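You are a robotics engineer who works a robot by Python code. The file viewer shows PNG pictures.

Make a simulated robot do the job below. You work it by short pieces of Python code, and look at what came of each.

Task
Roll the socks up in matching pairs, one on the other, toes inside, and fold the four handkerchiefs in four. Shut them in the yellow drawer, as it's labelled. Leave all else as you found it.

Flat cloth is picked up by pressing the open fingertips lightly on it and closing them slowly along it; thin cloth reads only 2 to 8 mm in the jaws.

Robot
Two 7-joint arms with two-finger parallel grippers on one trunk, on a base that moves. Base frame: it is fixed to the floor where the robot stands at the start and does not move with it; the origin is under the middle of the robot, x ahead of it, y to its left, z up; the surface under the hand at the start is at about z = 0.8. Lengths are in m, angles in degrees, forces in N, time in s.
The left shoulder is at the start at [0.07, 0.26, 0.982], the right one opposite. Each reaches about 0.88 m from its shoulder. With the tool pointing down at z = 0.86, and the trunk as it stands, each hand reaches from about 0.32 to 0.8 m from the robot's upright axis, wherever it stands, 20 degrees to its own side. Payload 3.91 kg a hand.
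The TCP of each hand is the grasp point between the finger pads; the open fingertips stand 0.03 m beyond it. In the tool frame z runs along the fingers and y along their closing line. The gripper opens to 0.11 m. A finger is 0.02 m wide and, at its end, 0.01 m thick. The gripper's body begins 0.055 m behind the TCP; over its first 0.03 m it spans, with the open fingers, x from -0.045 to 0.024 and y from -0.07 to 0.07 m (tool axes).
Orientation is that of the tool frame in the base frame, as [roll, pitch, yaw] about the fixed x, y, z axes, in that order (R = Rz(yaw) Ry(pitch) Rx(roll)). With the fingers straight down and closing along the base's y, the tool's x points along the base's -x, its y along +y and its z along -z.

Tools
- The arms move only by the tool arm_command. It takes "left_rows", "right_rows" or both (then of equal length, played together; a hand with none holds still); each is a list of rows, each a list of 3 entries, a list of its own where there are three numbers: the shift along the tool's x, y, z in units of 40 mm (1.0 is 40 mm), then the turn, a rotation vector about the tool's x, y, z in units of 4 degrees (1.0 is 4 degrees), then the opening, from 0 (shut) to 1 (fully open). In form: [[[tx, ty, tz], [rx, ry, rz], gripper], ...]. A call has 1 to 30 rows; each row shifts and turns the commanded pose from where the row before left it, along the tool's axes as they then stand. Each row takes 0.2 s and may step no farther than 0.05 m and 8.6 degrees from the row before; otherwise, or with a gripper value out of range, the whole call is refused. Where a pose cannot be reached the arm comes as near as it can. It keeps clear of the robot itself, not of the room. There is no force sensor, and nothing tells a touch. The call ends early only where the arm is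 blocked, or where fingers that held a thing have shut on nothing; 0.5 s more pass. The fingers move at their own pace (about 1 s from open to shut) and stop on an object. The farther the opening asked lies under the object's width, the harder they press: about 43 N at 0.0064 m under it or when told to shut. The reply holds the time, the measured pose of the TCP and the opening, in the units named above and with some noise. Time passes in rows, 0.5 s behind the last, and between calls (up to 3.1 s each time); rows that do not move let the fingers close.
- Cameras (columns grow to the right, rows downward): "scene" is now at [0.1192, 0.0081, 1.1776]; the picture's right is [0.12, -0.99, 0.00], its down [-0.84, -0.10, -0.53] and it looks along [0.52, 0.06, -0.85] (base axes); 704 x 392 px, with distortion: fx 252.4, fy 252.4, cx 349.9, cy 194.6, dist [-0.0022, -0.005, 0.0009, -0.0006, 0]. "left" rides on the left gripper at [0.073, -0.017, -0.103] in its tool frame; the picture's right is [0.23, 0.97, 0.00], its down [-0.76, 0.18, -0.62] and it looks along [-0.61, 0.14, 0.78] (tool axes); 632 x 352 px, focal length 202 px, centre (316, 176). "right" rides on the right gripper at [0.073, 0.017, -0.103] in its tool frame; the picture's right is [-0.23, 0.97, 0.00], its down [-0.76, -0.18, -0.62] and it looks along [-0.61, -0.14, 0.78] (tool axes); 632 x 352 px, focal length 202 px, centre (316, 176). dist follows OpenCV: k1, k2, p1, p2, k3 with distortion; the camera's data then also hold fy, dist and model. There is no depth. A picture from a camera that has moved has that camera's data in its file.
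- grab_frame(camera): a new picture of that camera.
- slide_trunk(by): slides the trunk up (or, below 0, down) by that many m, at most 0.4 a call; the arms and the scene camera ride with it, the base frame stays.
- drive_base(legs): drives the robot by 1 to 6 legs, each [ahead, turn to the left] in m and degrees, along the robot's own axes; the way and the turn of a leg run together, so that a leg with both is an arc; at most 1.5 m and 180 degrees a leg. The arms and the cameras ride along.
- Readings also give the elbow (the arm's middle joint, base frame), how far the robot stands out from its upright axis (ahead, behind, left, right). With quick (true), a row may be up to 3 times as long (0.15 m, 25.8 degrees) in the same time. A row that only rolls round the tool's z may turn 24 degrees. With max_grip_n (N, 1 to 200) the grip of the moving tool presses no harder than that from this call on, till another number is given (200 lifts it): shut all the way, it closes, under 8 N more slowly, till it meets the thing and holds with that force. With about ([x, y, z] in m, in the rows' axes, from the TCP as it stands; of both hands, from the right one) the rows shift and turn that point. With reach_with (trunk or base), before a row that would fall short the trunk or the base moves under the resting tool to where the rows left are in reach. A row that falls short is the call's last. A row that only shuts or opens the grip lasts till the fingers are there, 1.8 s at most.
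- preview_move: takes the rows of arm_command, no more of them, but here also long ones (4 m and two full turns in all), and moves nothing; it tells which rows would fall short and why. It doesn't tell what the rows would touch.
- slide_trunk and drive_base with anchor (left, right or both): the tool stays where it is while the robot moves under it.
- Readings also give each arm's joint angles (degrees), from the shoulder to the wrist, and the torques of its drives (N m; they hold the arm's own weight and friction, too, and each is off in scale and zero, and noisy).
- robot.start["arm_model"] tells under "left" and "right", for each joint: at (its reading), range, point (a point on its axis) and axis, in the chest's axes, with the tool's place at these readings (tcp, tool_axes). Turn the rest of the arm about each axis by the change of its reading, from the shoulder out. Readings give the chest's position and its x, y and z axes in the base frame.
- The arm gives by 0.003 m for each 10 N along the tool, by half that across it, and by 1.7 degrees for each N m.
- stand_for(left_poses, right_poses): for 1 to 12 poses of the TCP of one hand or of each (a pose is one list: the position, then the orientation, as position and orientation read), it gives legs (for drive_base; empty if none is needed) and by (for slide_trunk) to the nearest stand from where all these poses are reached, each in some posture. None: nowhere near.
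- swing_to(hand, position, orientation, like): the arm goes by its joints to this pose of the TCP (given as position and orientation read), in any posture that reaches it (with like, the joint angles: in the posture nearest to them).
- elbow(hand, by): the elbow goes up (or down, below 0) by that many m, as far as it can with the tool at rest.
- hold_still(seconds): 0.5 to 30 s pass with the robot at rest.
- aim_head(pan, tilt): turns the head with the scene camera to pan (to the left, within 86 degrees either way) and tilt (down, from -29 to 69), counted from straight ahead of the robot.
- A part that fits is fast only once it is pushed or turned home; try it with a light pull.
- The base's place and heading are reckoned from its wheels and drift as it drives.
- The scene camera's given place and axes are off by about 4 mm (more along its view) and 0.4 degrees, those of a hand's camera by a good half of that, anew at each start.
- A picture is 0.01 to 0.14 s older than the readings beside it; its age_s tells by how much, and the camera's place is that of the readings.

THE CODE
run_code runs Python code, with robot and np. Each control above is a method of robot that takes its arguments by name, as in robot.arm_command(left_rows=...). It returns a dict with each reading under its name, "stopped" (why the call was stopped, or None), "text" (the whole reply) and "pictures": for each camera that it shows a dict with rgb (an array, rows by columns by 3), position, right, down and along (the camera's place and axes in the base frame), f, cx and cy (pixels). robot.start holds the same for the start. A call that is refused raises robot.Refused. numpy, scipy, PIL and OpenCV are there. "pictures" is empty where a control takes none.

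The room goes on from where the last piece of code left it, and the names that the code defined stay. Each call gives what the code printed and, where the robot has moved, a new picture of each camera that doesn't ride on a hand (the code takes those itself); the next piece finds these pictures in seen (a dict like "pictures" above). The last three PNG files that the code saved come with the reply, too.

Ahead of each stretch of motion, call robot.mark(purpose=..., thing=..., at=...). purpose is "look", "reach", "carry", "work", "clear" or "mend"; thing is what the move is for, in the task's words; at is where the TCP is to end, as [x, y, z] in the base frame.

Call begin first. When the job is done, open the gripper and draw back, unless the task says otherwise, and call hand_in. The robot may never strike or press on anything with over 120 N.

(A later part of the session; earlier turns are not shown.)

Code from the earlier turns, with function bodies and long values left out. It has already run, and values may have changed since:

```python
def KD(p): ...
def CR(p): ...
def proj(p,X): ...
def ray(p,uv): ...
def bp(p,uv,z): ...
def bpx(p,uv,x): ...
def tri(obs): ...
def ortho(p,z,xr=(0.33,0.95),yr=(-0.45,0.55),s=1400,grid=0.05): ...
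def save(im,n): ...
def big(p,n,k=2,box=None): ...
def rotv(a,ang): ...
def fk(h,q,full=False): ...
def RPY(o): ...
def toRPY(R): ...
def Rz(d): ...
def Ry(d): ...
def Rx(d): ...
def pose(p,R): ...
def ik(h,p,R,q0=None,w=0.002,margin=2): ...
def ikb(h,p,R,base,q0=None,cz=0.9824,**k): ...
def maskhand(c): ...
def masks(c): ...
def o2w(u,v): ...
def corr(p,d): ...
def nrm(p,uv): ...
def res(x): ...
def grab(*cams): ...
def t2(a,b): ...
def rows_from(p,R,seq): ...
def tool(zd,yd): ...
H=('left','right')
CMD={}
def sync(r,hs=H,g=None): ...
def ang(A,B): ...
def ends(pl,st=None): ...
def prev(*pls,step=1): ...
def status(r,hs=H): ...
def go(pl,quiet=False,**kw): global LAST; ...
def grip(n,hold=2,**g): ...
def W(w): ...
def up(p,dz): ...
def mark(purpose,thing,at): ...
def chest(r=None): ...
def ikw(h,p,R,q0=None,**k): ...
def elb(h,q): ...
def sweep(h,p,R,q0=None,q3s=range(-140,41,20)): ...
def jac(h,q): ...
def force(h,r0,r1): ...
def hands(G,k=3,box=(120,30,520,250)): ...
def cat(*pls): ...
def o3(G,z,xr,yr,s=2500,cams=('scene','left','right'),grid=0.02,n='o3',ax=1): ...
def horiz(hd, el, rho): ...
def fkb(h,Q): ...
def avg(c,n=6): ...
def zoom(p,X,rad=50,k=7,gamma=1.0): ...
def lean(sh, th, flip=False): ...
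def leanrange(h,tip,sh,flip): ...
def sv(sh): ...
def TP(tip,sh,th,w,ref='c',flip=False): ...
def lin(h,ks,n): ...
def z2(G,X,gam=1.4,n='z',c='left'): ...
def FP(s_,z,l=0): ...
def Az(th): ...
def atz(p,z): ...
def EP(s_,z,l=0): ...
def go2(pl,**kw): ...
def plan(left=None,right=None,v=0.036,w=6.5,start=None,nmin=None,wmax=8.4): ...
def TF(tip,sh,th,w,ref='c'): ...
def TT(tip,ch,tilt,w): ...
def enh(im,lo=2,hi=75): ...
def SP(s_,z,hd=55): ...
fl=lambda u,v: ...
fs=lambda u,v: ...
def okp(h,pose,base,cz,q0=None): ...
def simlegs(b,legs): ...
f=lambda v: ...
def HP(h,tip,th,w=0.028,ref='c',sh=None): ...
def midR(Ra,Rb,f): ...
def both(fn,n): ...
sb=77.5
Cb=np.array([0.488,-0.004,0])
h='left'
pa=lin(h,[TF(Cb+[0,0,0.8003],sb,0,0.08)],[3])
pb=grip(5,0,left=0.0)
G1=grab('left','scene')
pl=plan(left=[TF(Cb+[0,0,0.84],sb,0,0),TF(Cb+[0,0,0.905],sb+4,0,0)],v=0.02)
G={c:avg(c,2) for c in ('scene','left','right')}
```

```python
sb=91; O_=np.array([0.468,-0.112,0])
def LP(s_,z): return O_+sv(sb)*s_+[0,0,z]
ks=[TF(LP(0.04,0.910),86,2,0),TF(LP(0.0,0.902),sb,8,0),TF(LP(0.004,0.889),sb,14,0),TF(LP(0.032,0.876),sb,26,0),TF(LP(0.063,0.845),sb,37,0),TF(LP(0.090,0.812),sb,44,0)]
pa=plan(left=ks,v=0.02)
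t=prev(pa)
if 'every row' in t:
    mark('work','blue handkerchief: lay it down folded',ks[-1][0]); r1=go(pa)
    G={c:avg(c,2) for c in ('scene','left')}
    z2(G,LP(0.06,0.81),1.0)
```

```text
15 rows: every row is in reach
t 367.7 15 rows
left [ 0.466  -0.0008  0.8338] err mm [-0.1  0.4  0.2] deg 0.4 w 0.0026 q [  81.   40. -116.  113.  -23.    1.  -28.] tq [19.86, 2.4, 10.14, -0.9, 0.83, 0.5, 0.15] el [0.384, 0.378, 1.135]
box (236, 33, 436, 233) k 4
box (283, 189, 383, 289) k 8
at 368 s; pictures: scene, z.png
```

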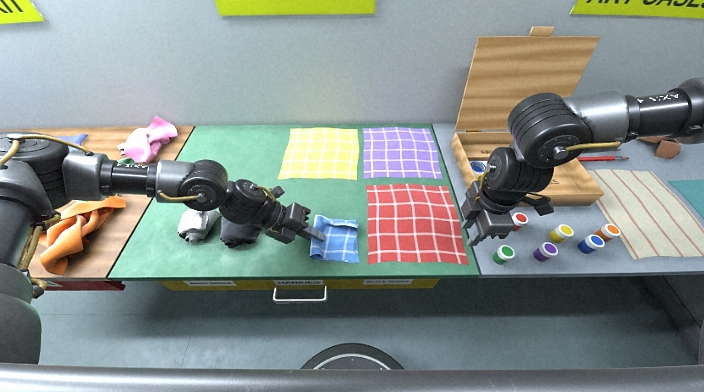

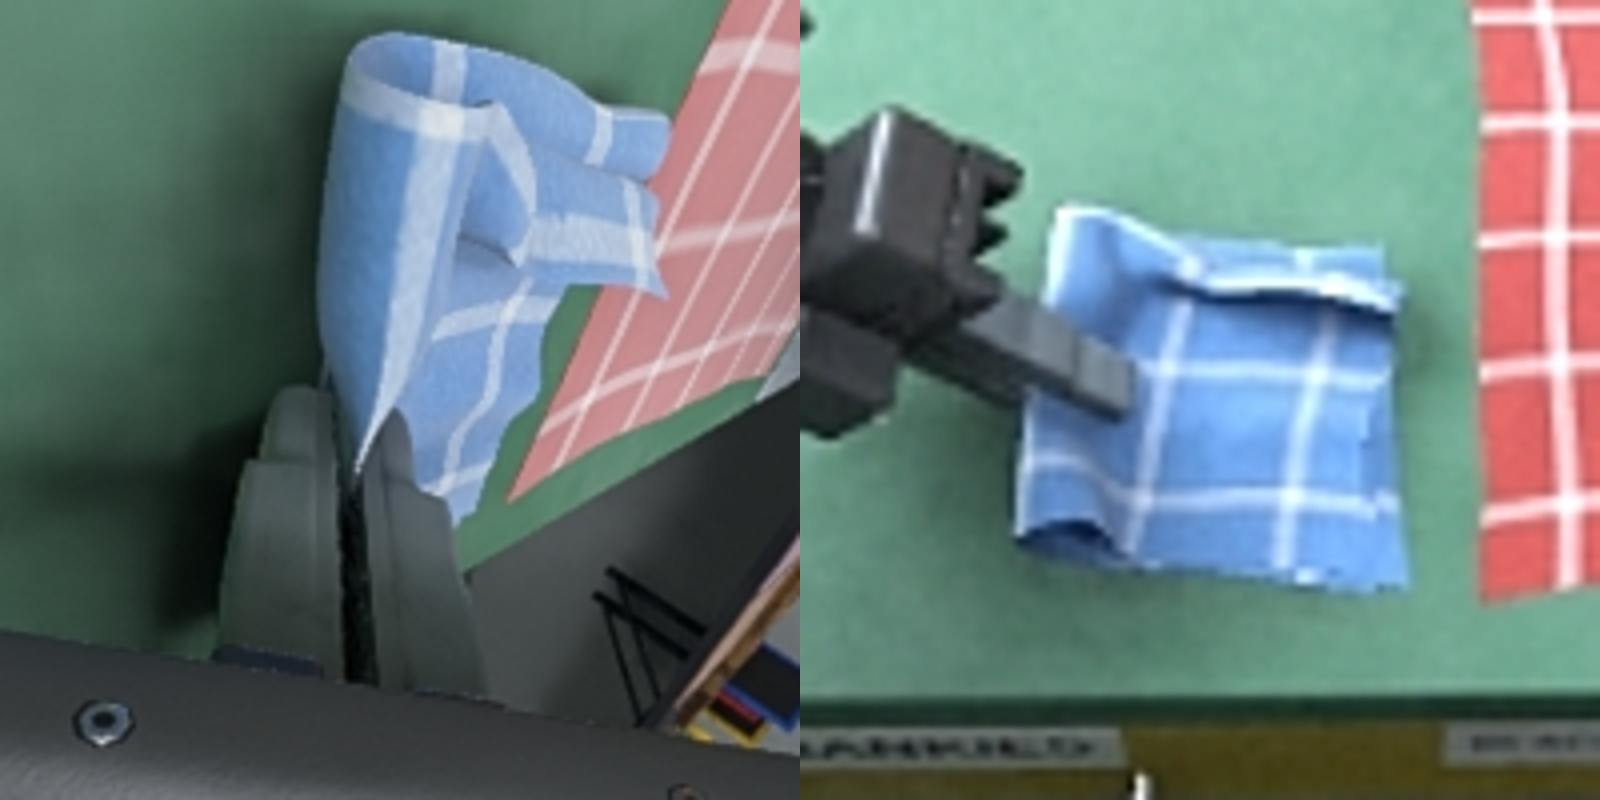

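```python
ks=[TF(LP(0.090,0.817),sb,28,0.016,'A'),TF(LP(0.092,0.812),sb,6,0.04,'A'),TF(LP(0.096,0.807),sb,-6,0.052,'A'),TF(LP(0.094,0.86),sb,-2,0.05,'A')]
pb=plan(left=ks,v=0.02)
t=prev(pb)
if 'every row' in t:
    mark('clear','blue handkerchief',ks[-1][0]); r1=go(pb)
    G={c:avg(c,3) for c in ('scene','left')}
    z2(G,LP(0.06,0.81),1.0); o3(G,0.802,(0.37,0.58),(-0.16,0.06),s=3000,cams=('scene','left'),grid=0.02)
```

```text
12 rows: every row is in reach
t 370.7 12 rows
left [0.4659 0.0057 0.8914] err mm [-0.  -0.2  0.5] deg 0.2 w 0.0492 q [ 104.   10. -120.  115.  -62.    2.   10.] tq [22.36, 3.22, 8.59, -3.19, -0.24, 0.02, 0.12] el [0.46, 0.202, 1.274]
box (273, 29, 473, 229) k 4
box (283, 189, 383, 289) k 8
at 371 s; pictures: scene, z.png, o3.png
```

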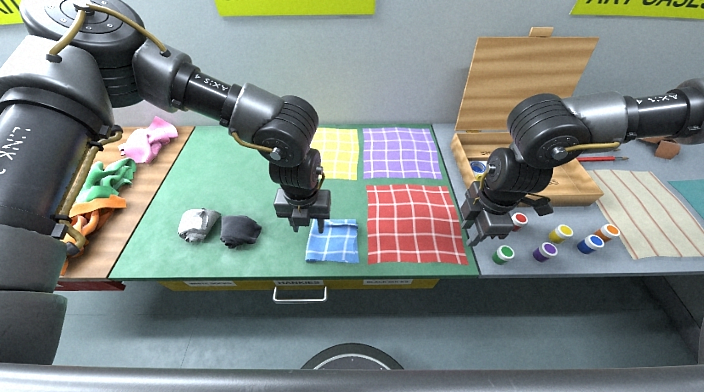

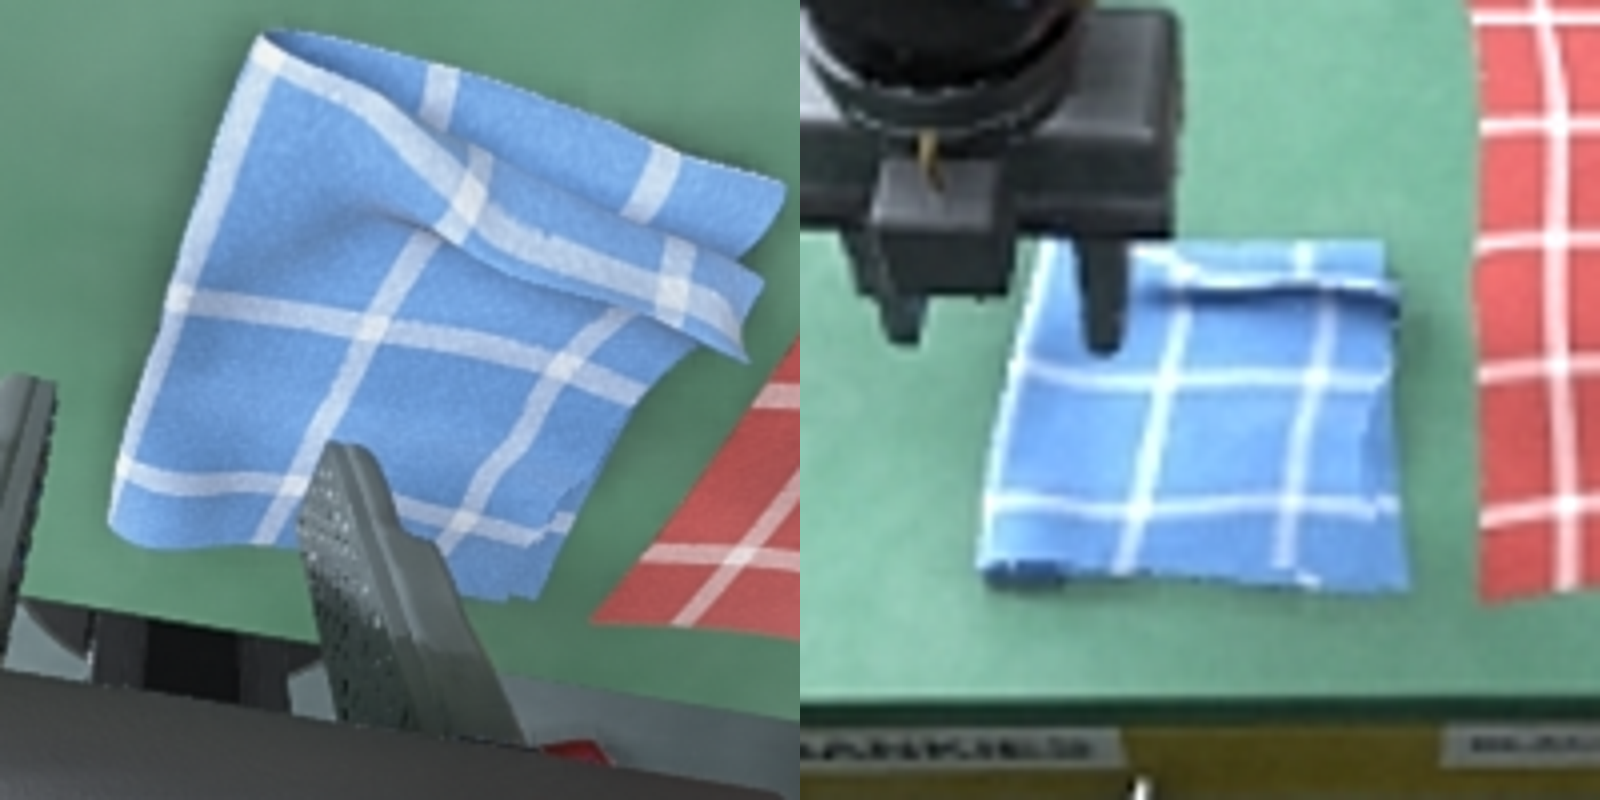

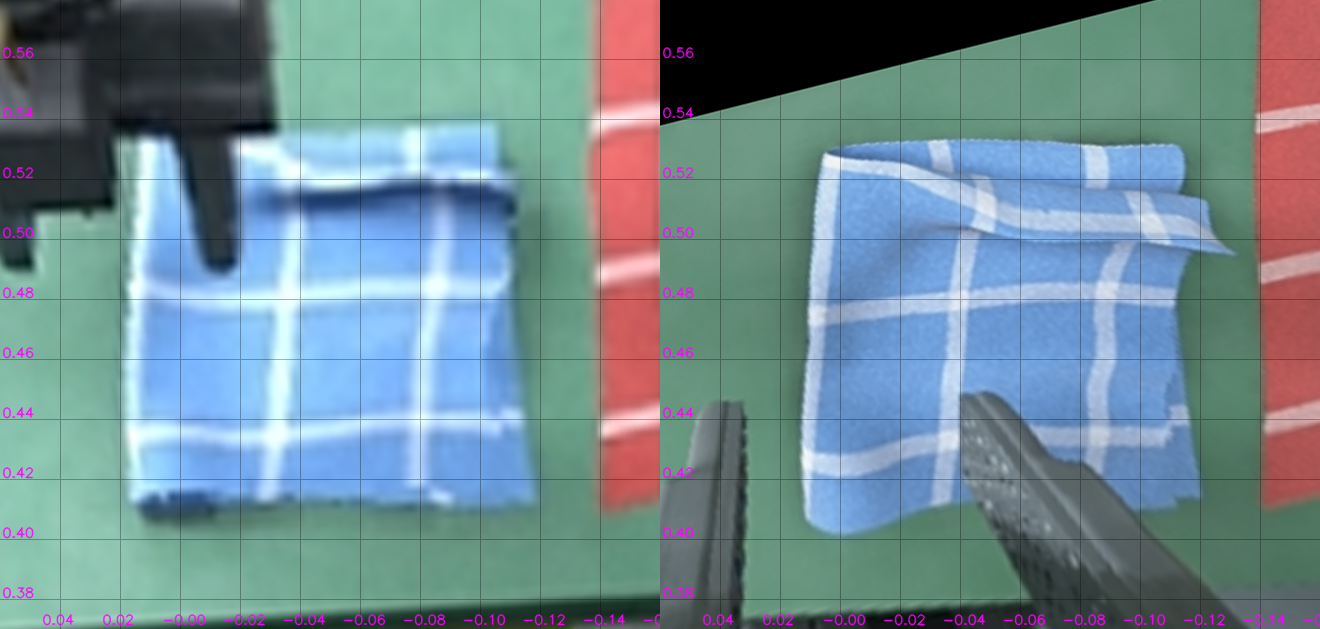

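```python
SH=2.5; ex=sv(SH); ey=sv(SH+90)
C={'left':np.array([0.539,-0.160,0]),'right':np.array([0.548,-0.365,0])}
ks={}
for h in H:
    k2=HP(h,C[h]+[0,0,0.828],0,0.08); p0,R0,g0=CMD[h]
    ks[h]=[(p0+(k2[0]-p0)*0.65+[0,0,0.02],midR(R0,k2[1],0.75),W(0.07)),k2]
pl=plan(**ks)
t=prev(pl)
if 'every row' in t:
    mark('reach','red handkerchief, middle line',ks['left'][-1][0]); r0=go(pl)
    G={c:avg(c,3) for c in ('scene','left','right')}
    o3(G,0.7985,(0.38,0.72),(-0.43,-0.10),s=1650,grid=0.02)
```

```text
16 rows: every row is in reach
t 374.6 16 rows
left [ 0.5392 -0.16    0.8583] err mm [0.2 0.  0.3] deg 0.1 w 0.0802 q [  93.  -12. -112.   73.  -69.    9.   86.] tq [24.9, 3.18, 9.05, -3.21, -0.14, 0.04, 0.11] el [0.461, 0.051, 1.201]
right [ 0.5488 -0.3644  0.8577] err mm [ 0.8  0.6 -0.3] deg 0.1 w 0.0805 q [  97.   35. -117.  105.  -66.   -0.   69.] tq [19.28, -0.61, 6.14, -0.25, 0.03, 0.04, 0.05] el [0.452, -0.556, 1.219]
at 375 s; pictures: scene, o3.png
```

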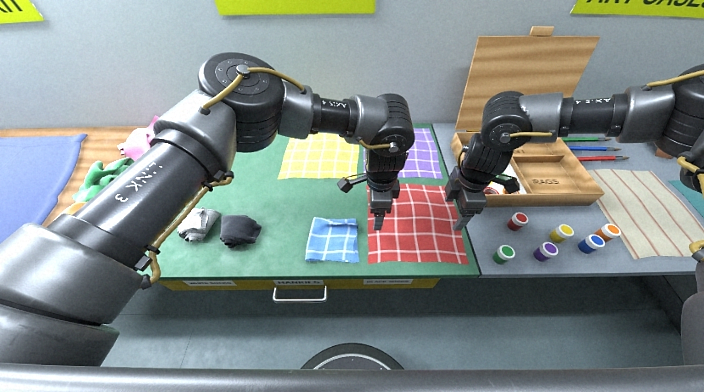

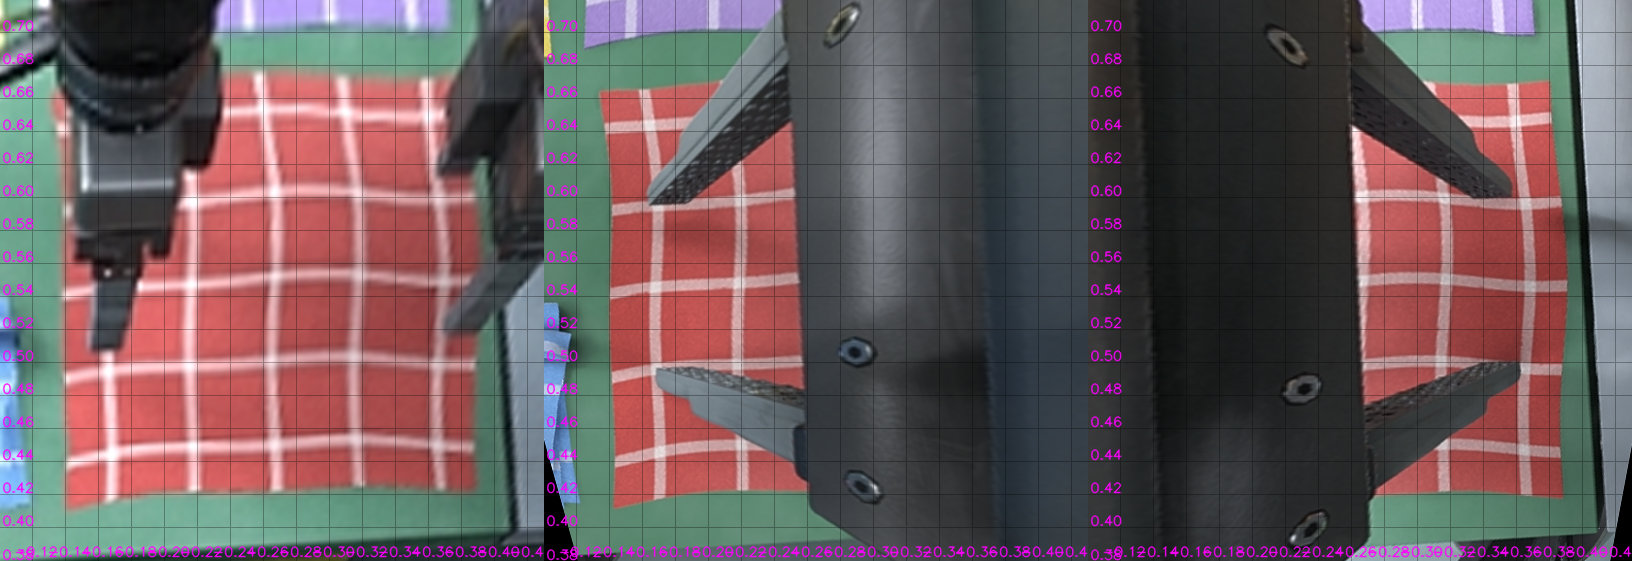

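```python
SH=1.5; ex=sv(SH); ey=sv(SH+90)
C={'left':np.array([0.5405,-0.162,0]),'right':np.array([0.544,-0.368,0])}
def gather(n,**kw):
    """close while staying pressed; tiny z dither keeps the rows at 0.2 s"""
    return {h:[(CMD[h][0],CMD[h][1],CMD[h][2]+(g-CMD[h][2])*min(1,(i+1)/n)) for i in range(n)] for h,g in kw.items()}
pa=both(lambda h:[HP(h,C[h]+[0,0,0.807],0,0.08),HP(h,C[h]+[0,0,0.8004],0,0.08)],[3,2])
mark('reach','red handkerchief, middle line',pa['left'][-1][0]); r1=go(pa)
pb=gather(7,left=0.0,right=0.0); mark('work','red handkerchief: gather its middle line',pa['left'][-1][0]); r2=go(pb)
G={c:avg(c,2) for c in ('scene','left','right')}
o3(G,0.7985,(0.38,0.72),(-0.43,-0.10),s=1650,grid=0.02); hands(G)
```

```text
t 376.3 5 rows
left [ 0.5402 -0.1628  0.8314] err mm [-0.3 -0.8  1. ] deg 0.2 w 0.0802 q [  90.  -14. -114.   70.  -68.    8.   84.] tq [24.27, 2.51, 8.4, -3.22, -0.21, 0.17, 0.17] el [0.459, 0.043, 1.181]
right [ 0.5444 -0.3674  0.8312] err mm [0.4 0.6 0.8] deg 0.1 w 0.0775 q [  95.   35. -119.  104.  -63.   -2.   69.] tq [18.6, -0.61, 5.99, 0.03, 0.01, -0.08, 0.04] el [0.454, -0.555, 1.204]
t 384.3 7 rows
left [ 0.5403 -0.1626  0.8317] err mm [-0.2 -0.6  1.3] deg 0.2 w 0.0023 q [  90.  -14. -114.   70.  -68.    8.   84.] tq [24.54, 2.58, 8.43, -3.35, -0.3, 0.04, 0.14] el [0.459, 0.044, 1.182]
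right [ 0.5446 -0.3668  0.8316] err mm [0.6 1.2 1.2] deg 0.1 w 0.0033 q [  95.   35. -119.  104.  -64.   -2.   69.] tq [17.78, -0.46, 5.74, -0.77, -0.15, 0.0, 0.11] el [0.454, -0.554, 1.204]
at 384 s; pictures: scene, o3.png, hands.png
```

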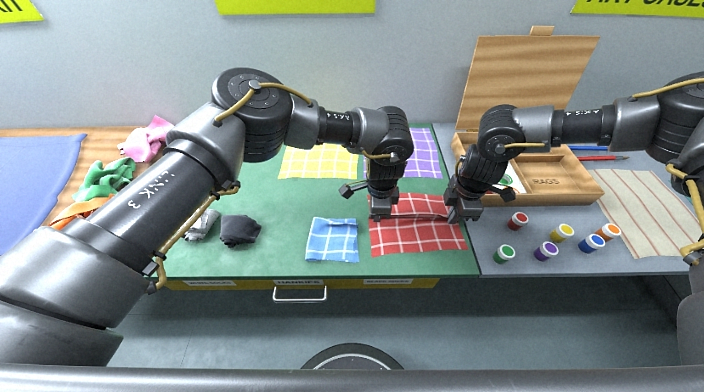

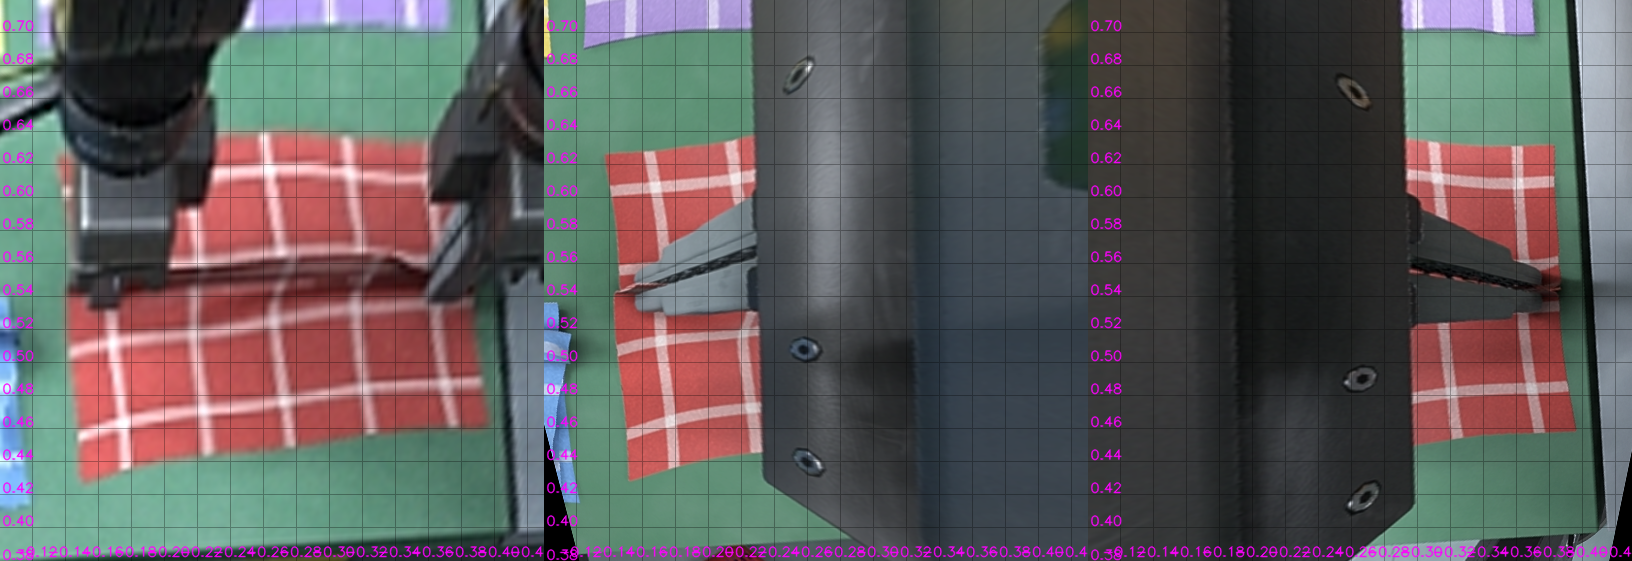

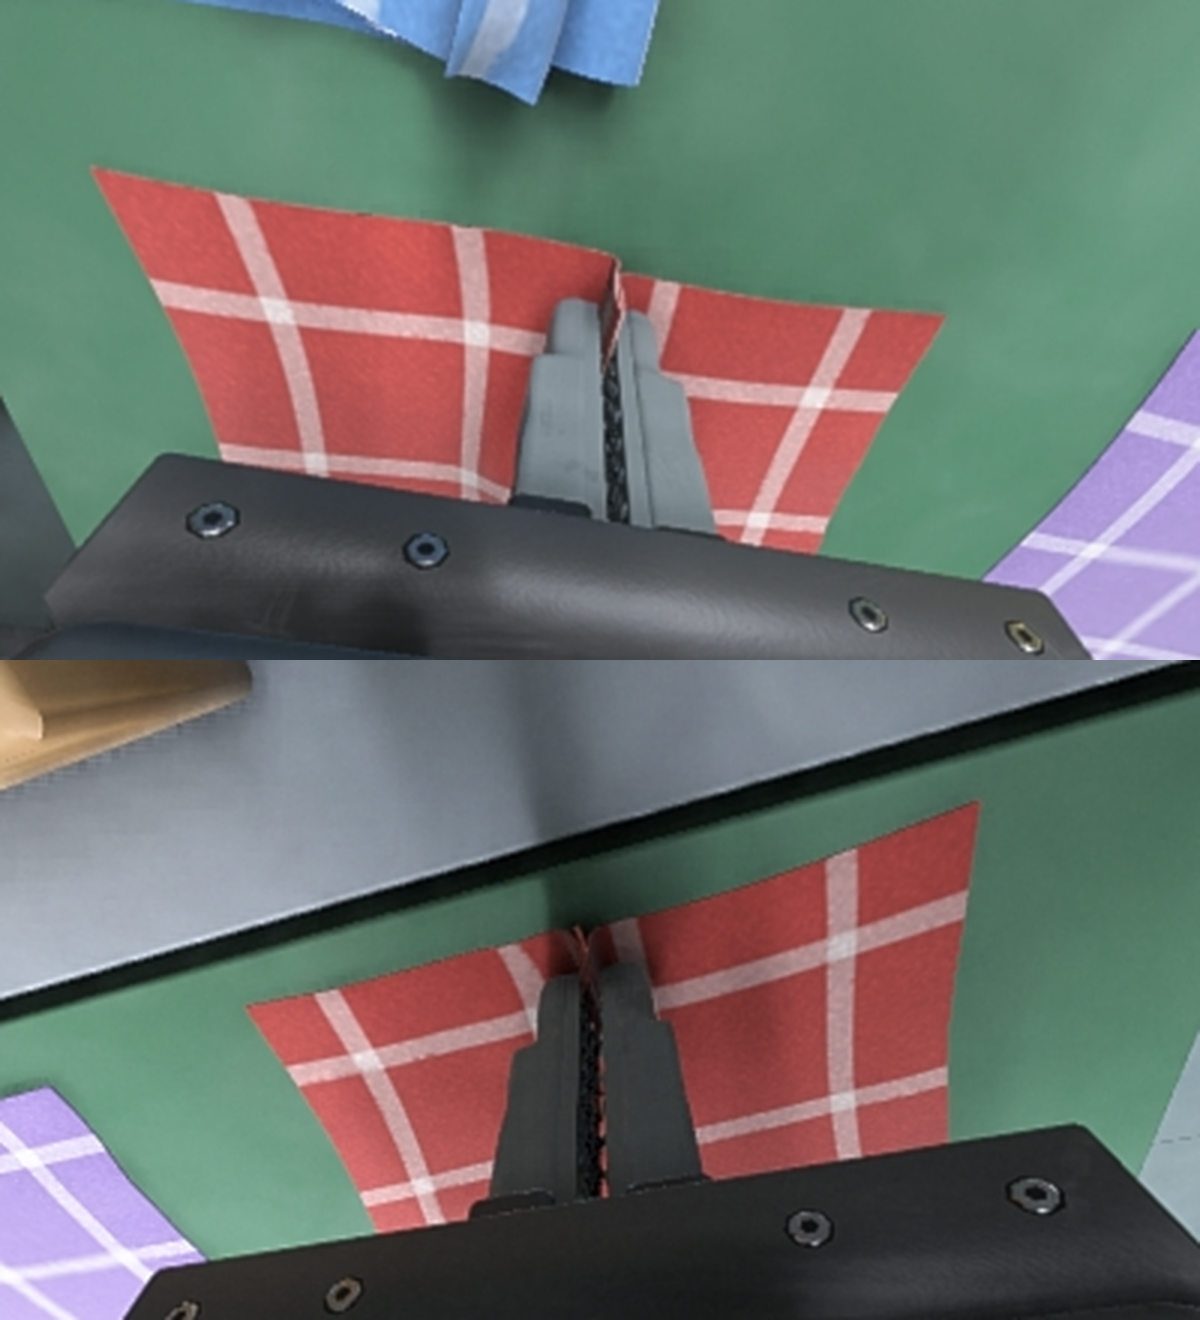

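```python
h='left'; Bp=C[h]+0.001*ex
pa=lin(h,[HP(h,Bp+[0,0,0.8016],4,0.012,'B'),HP(h,Bp+[0,0,0.8016],4,0.025,'B'),HP(h,Bp+[0,0,0.8006],-0.5,0.025,'B')],[2,2,2])
mark('mend','red handkerchief: even out the two halves',pa[h][-1][0]); r1=go(pa)
G={c:avg(c,2) for c in ('left',)}
o3(G,0.7985,(0.38,0.72),(-0.25,-0.10),s=2500,cams=('left',),grid=0.01); hands(G)
```

```text
t 385.9 6 rows
left [ 0.5286 -0.1625  0.832 ] err mm [-0.1 -0.2  1.5] deg 0.1 w 0.0251 q [  90.  -13. -112.   74.  -68.    6.   87.] tq [24.18, 2.54, 9.11, -3.34, -0.27, 0.02, 0.1] el [0.461, 0.048, 1.181]
at 386 s; pictures: scene, o3.png, hands.png
```

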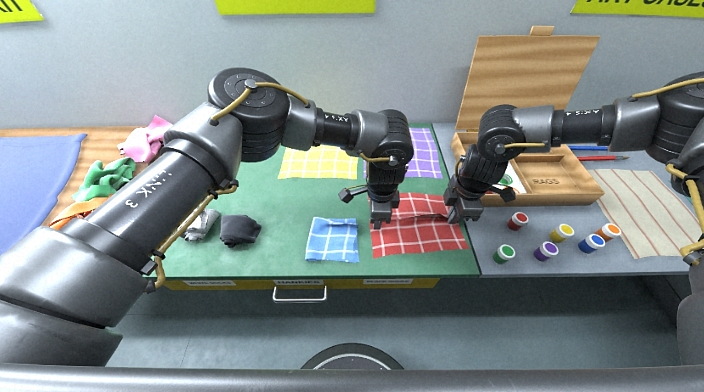

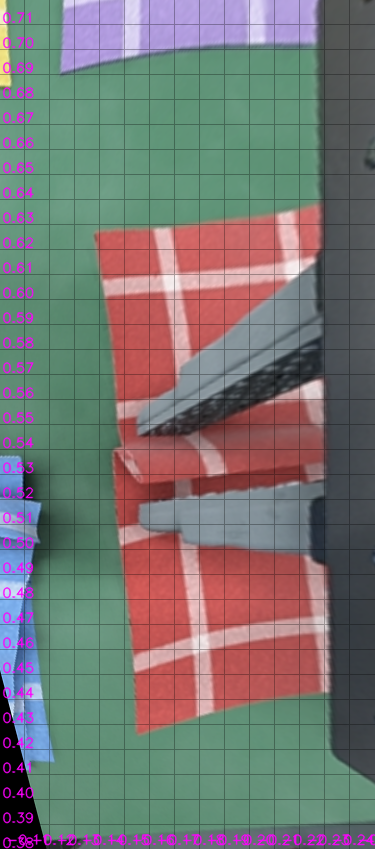

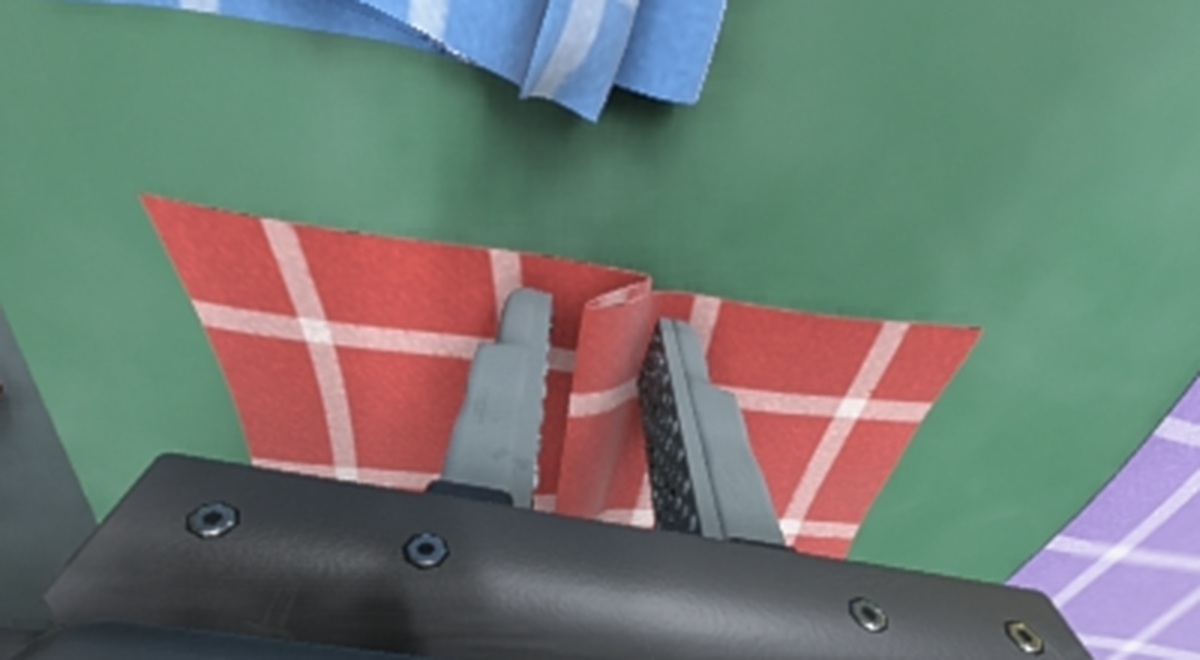

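```python
pa=lin(h,[HP(h,Bp+[0,0,0.8006],-0.5,0.0,'B')]*2,[5,1])
mark('mend','red handkerchief: even out the two halves',pa[h][-1][0]); r1=go(pa)
G={c:avg(c,2) for c in ('left','scene')}
o3(G,0.7985,(0.38,0.72),(-0.42,-0.10),s=2000,cams=('left','scene'),grid=0.01); hands(G)
```

```text
t 387.2 6 rows
left [ 0.5406 -0.1626  0.8319] err mm [-0.6 -0.6  1.3] deg 0.2 w 0.0026 q [  90.  -14. -113.   70.  -68.    7.   84.] tq [23.12, 2.05, 7.4, -3.7, -0.22, 0.0, 0.11] el [0.459, 0.045, 1.18]
at 387 s; pictures: scene, o3.png, hands.png
```

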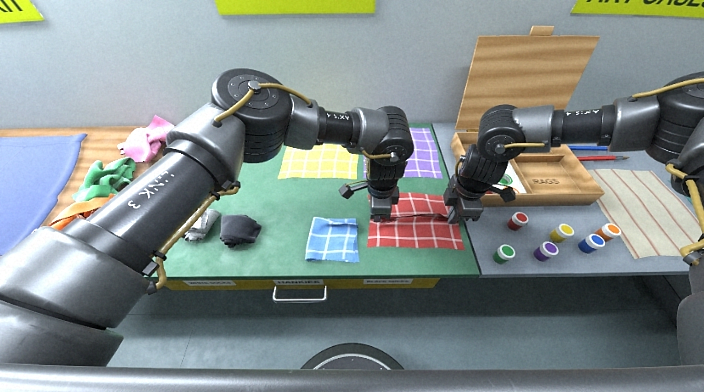

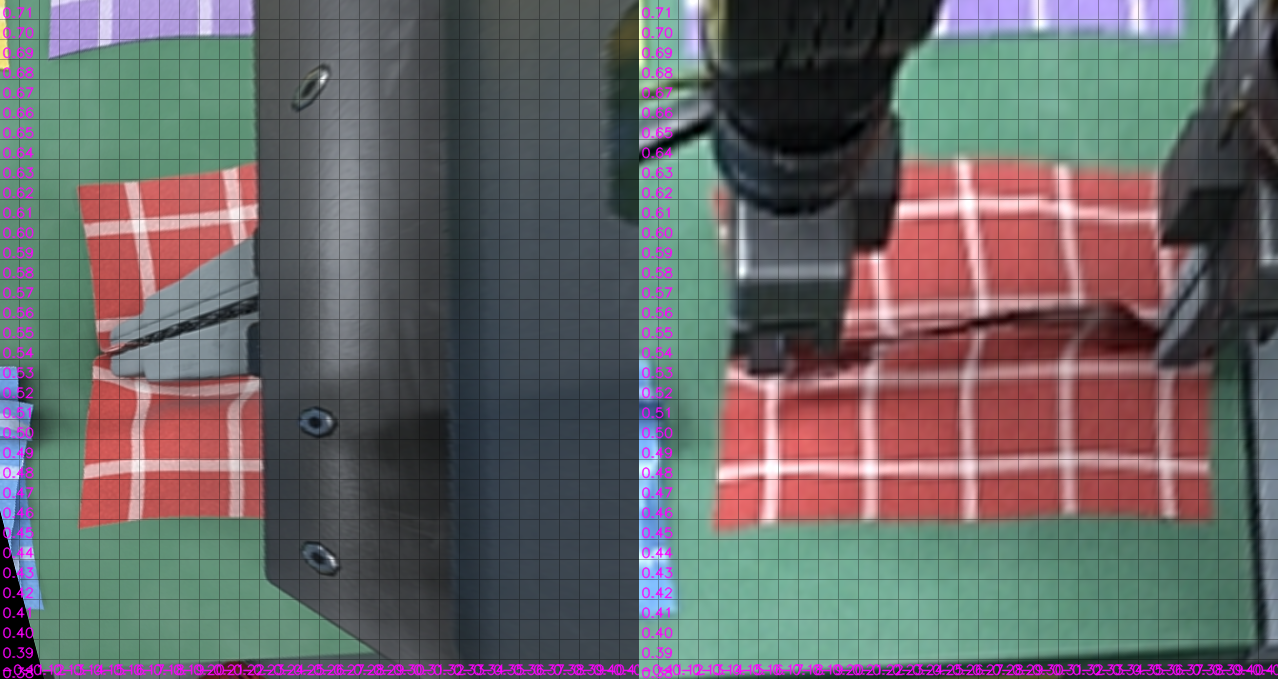

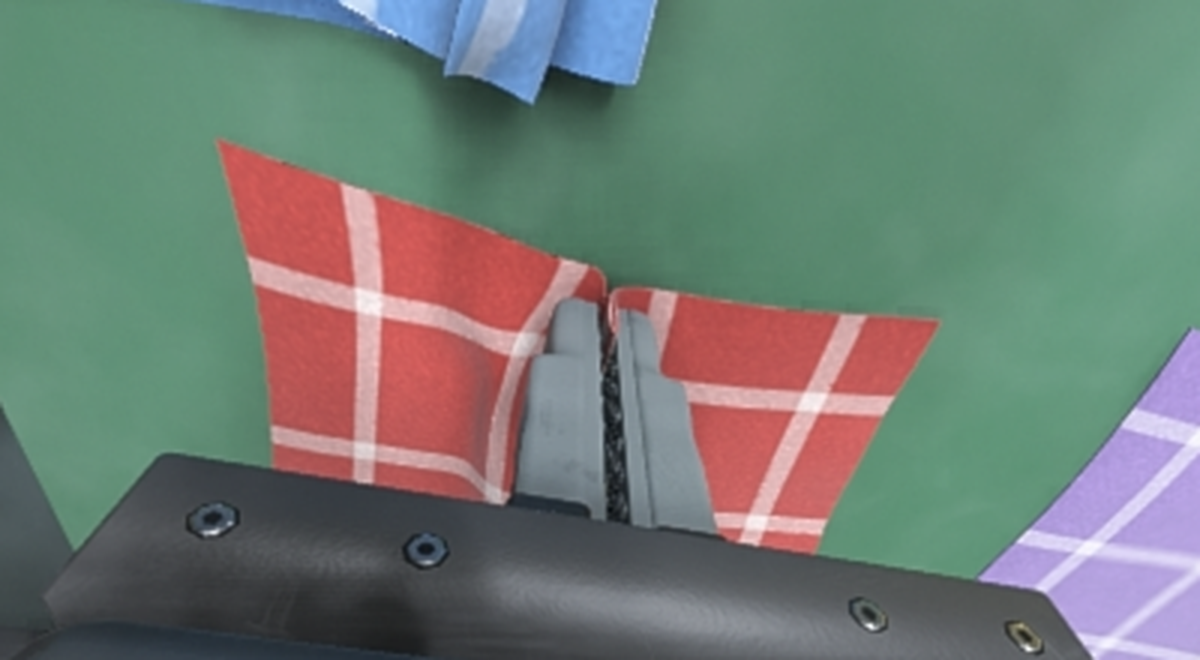

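```python
P0={h:atz(CMD[h][0],0) for h in H}
def laykeys(h,P,d,l,L=0.086,fn=None,z0=0.80):
    fn=fn or HP; e=ex*d; k=L/0.086
    return [fn(h,P+e*0.002+[0,0,z0+L+0.004],d*l*0.35,0),fn(h,P+e*0.030*k+[0,0,z0+L-0.010],d*l*0.62,0),fn(h,P+e*0.061*k+[0,0,z0+0.045*k],d*l*0.85,0),fn(h,P+e*(L+0.003)+[0,0,z0+0.012],d*l,0)]
for l in (36,32,28,24,20):
    pa=plan(**{h:[HP(h,P0[h]+[0,0,0.85],0,0),HP(h,P0[h]+0.004*ex+[0,0,0.903],-3,0)] for h in H},v=0.022)
    pb=plan(**{h:laykeys(h,P0[h]+0.004*ex,-1,l) for h in H},v=0.02,start=ends(pa))
    t=prev(pa,pb)
    if 'every row' in t: break
print(l)
if 'every row' in t:
    mark('work','red handkerchief: first fold',pb['left'][-1][0]); r1=go(pa)
    G={c:avg(c,1) for c in ('scene','left','right')}; big(G['scene'],'s',6,(345,170,495,270)); hands(G)
```

```text
17 rows: left hand would fall short: row 16, 17 (row 16: joint 2, 5 at its end (1 is at the shoulder); short by 0.014 m and 2.0 degrees; the last pose is in reach with the trunk moved by 0.1 m; with reach_with the robot looks for a place from which the rows are in reach)
17 rows: every row is in reach
32
t 389.1 7 rows
left [ 0.5438 -0.1623  0.9336] err mm [ 0.1 -0.4  0.6] deg 0.1 w 0.0023 q [ 103.  -12. -110.   79.  -70.   14.   90.] tq [24.53, 5.24, 9.13, -3.92, -0.31, 0.03, 0.11] el [0.455, 0.055, 1.265]
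right [ 0.5469 -0.368   0.933 ] err mm [ 0.5 -0.1  0. ] deg 0.1 w 0.0033 q [ 107.   38. -116.  112.  -70.    4.   74.] tq [18.17, -2.1, 7.36, -1.4, 0.14, -0.01, 0.03] el [0.436, -0.57, 1.271]
at 390 s; pictures: scene, s.png, hands.png
```

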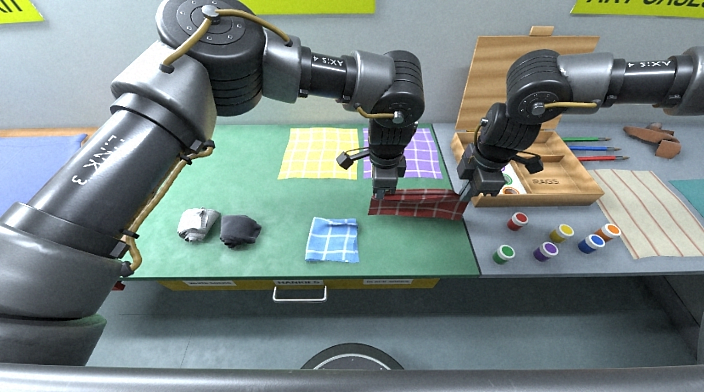

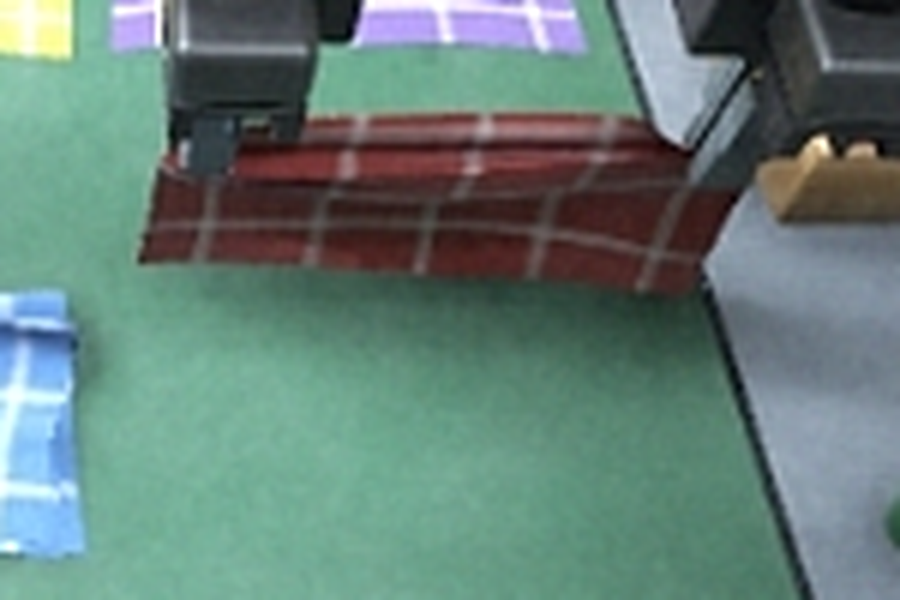

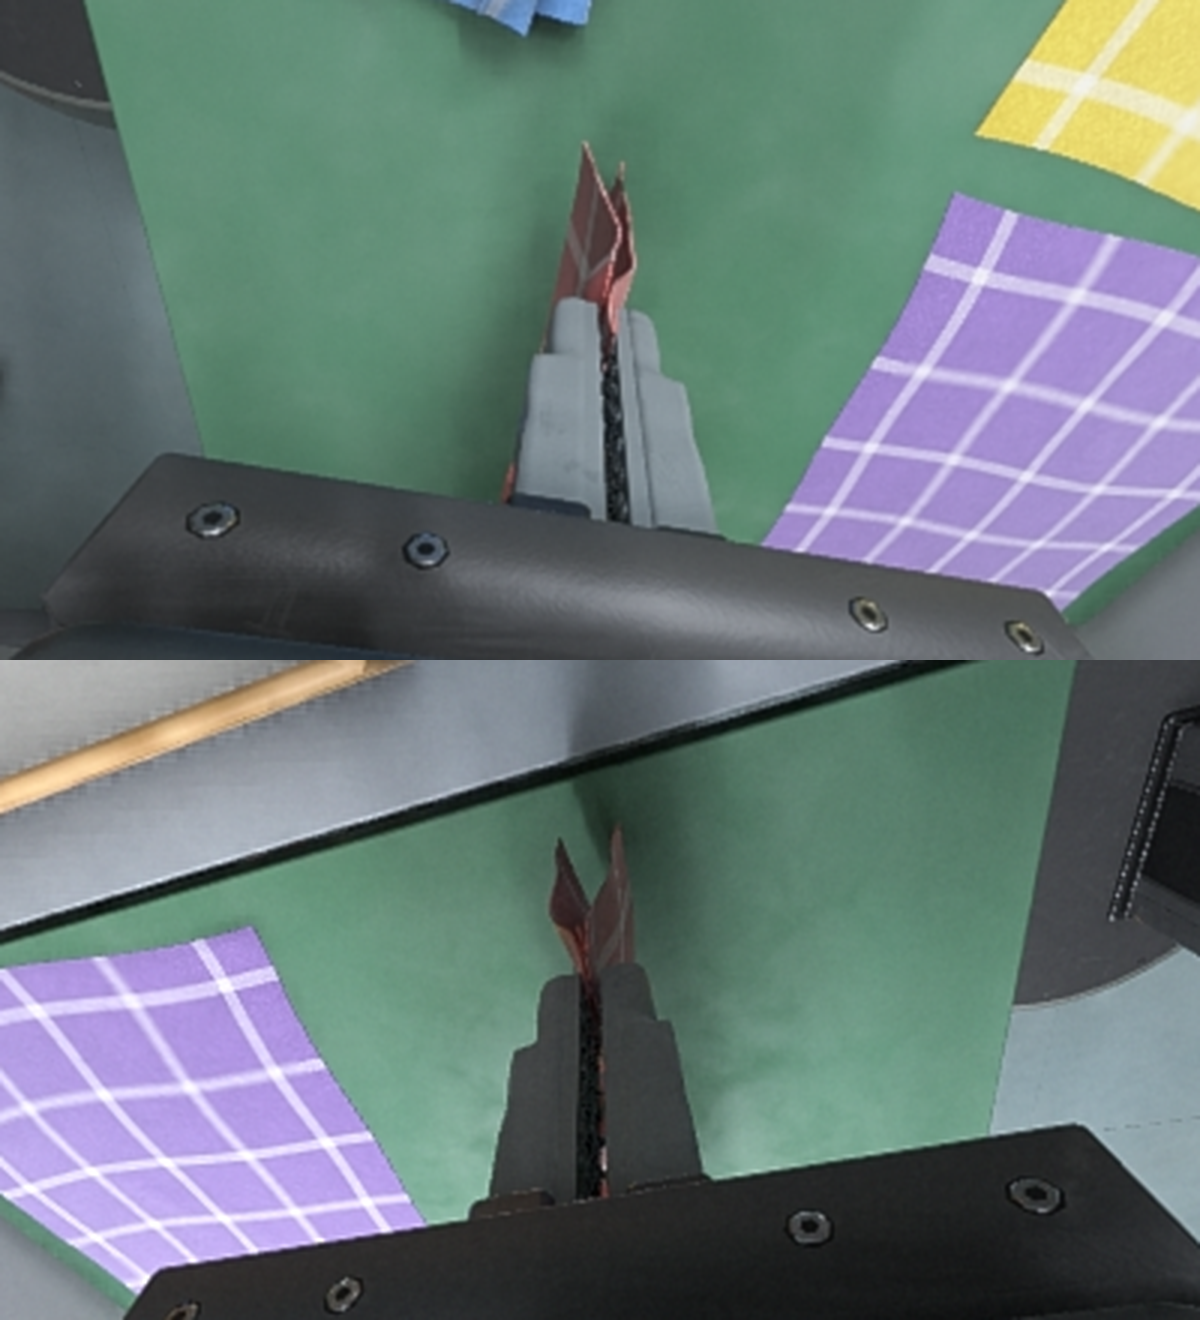

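```python
mark('work','red handkerchief: first fold',pb['left'][-1][0]); r1=go(pb)
G1=grab('left','right'); hands(G1)
T={h:atz(CMD[h][0]+0.03*CMD[h][1][:,2],0) for h in H}
pc=plan(**{h:[HP(h,T[h]+[0,0,0.816],-22,0.016,'B'),HP(h,T[h]+[0,0,0.813],-6,0.04,'B'),HP(h,T[h]-0.003*ex+[0,0,0.809],3,0.054,'B'),HP(h,T[h]+0.004*ex+[0,0,0.865],3,0.054,'B')] for h in H},v=0.02)
t=prev(pc)
if 'every row' in t:
    mark('clear','red handkerchief',pc['left'][-1][0]); r1=go(pc)
    G={c:avg(c,2) for c in ('scene','left','right')}
    o3(G,0.7995,(0.38,0.62),(-0.43,-0.10),s=1650,grid=0.02); big(G['scene'],'s',6,(345,190,495,280))
```

```text
t 392.7 10 rows
left [ 0.4419 -0.1639  0.8378] err mm [1.5 0.7 0.4] deg 0.3 w 0.0023 q [  91.  -24. -119.  106.  -84.  -32.  134.] tq [17.91, 2.62, 7.88, -2.53, -0.65, -0.28, 0.08] el [0.437, -0.017, 1.183]
right [ 0.4438 -0.3698  0.8375] err mm [0.7 0.8 0.1] deg 0.1 w 0.0033 q [  93.   25. -138.  142.  -74.  -63.  121.] tq [16.42, 0.59, 3.56, 2.3, -0.47, -0.29, -0.06] el [0.477, -0.503, 1.188]
10 rows: every row is in reach
t 395.0 10 rows
left [ 0.4348 -0.1645  0.8971] err mm [-0.1  0.3  0.7] deg 0.1 w 0.0541 q [  98.  -11. -106.   98.  -71.    8.  107.] tq [21.94, 3.41, 10.07, -2.91, -0.17, 0.24, 0.14] el [0.462, 0.061, 1.233]
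right [ 0.4381 -0.3706  0.8969] err mm [0.5 0.2 0.5] deg 0.3 w 0.0541 q [ 105.   40. -120.  131.  -68.   -2.   89.] tq [16.46, -2.25, 5.82, 0.24, -0.08, 0.15, 0.11] el [0.431, -0.584, 1.256]
at 395 s; pictures: scene, hands.png, o3.png, s.png
```

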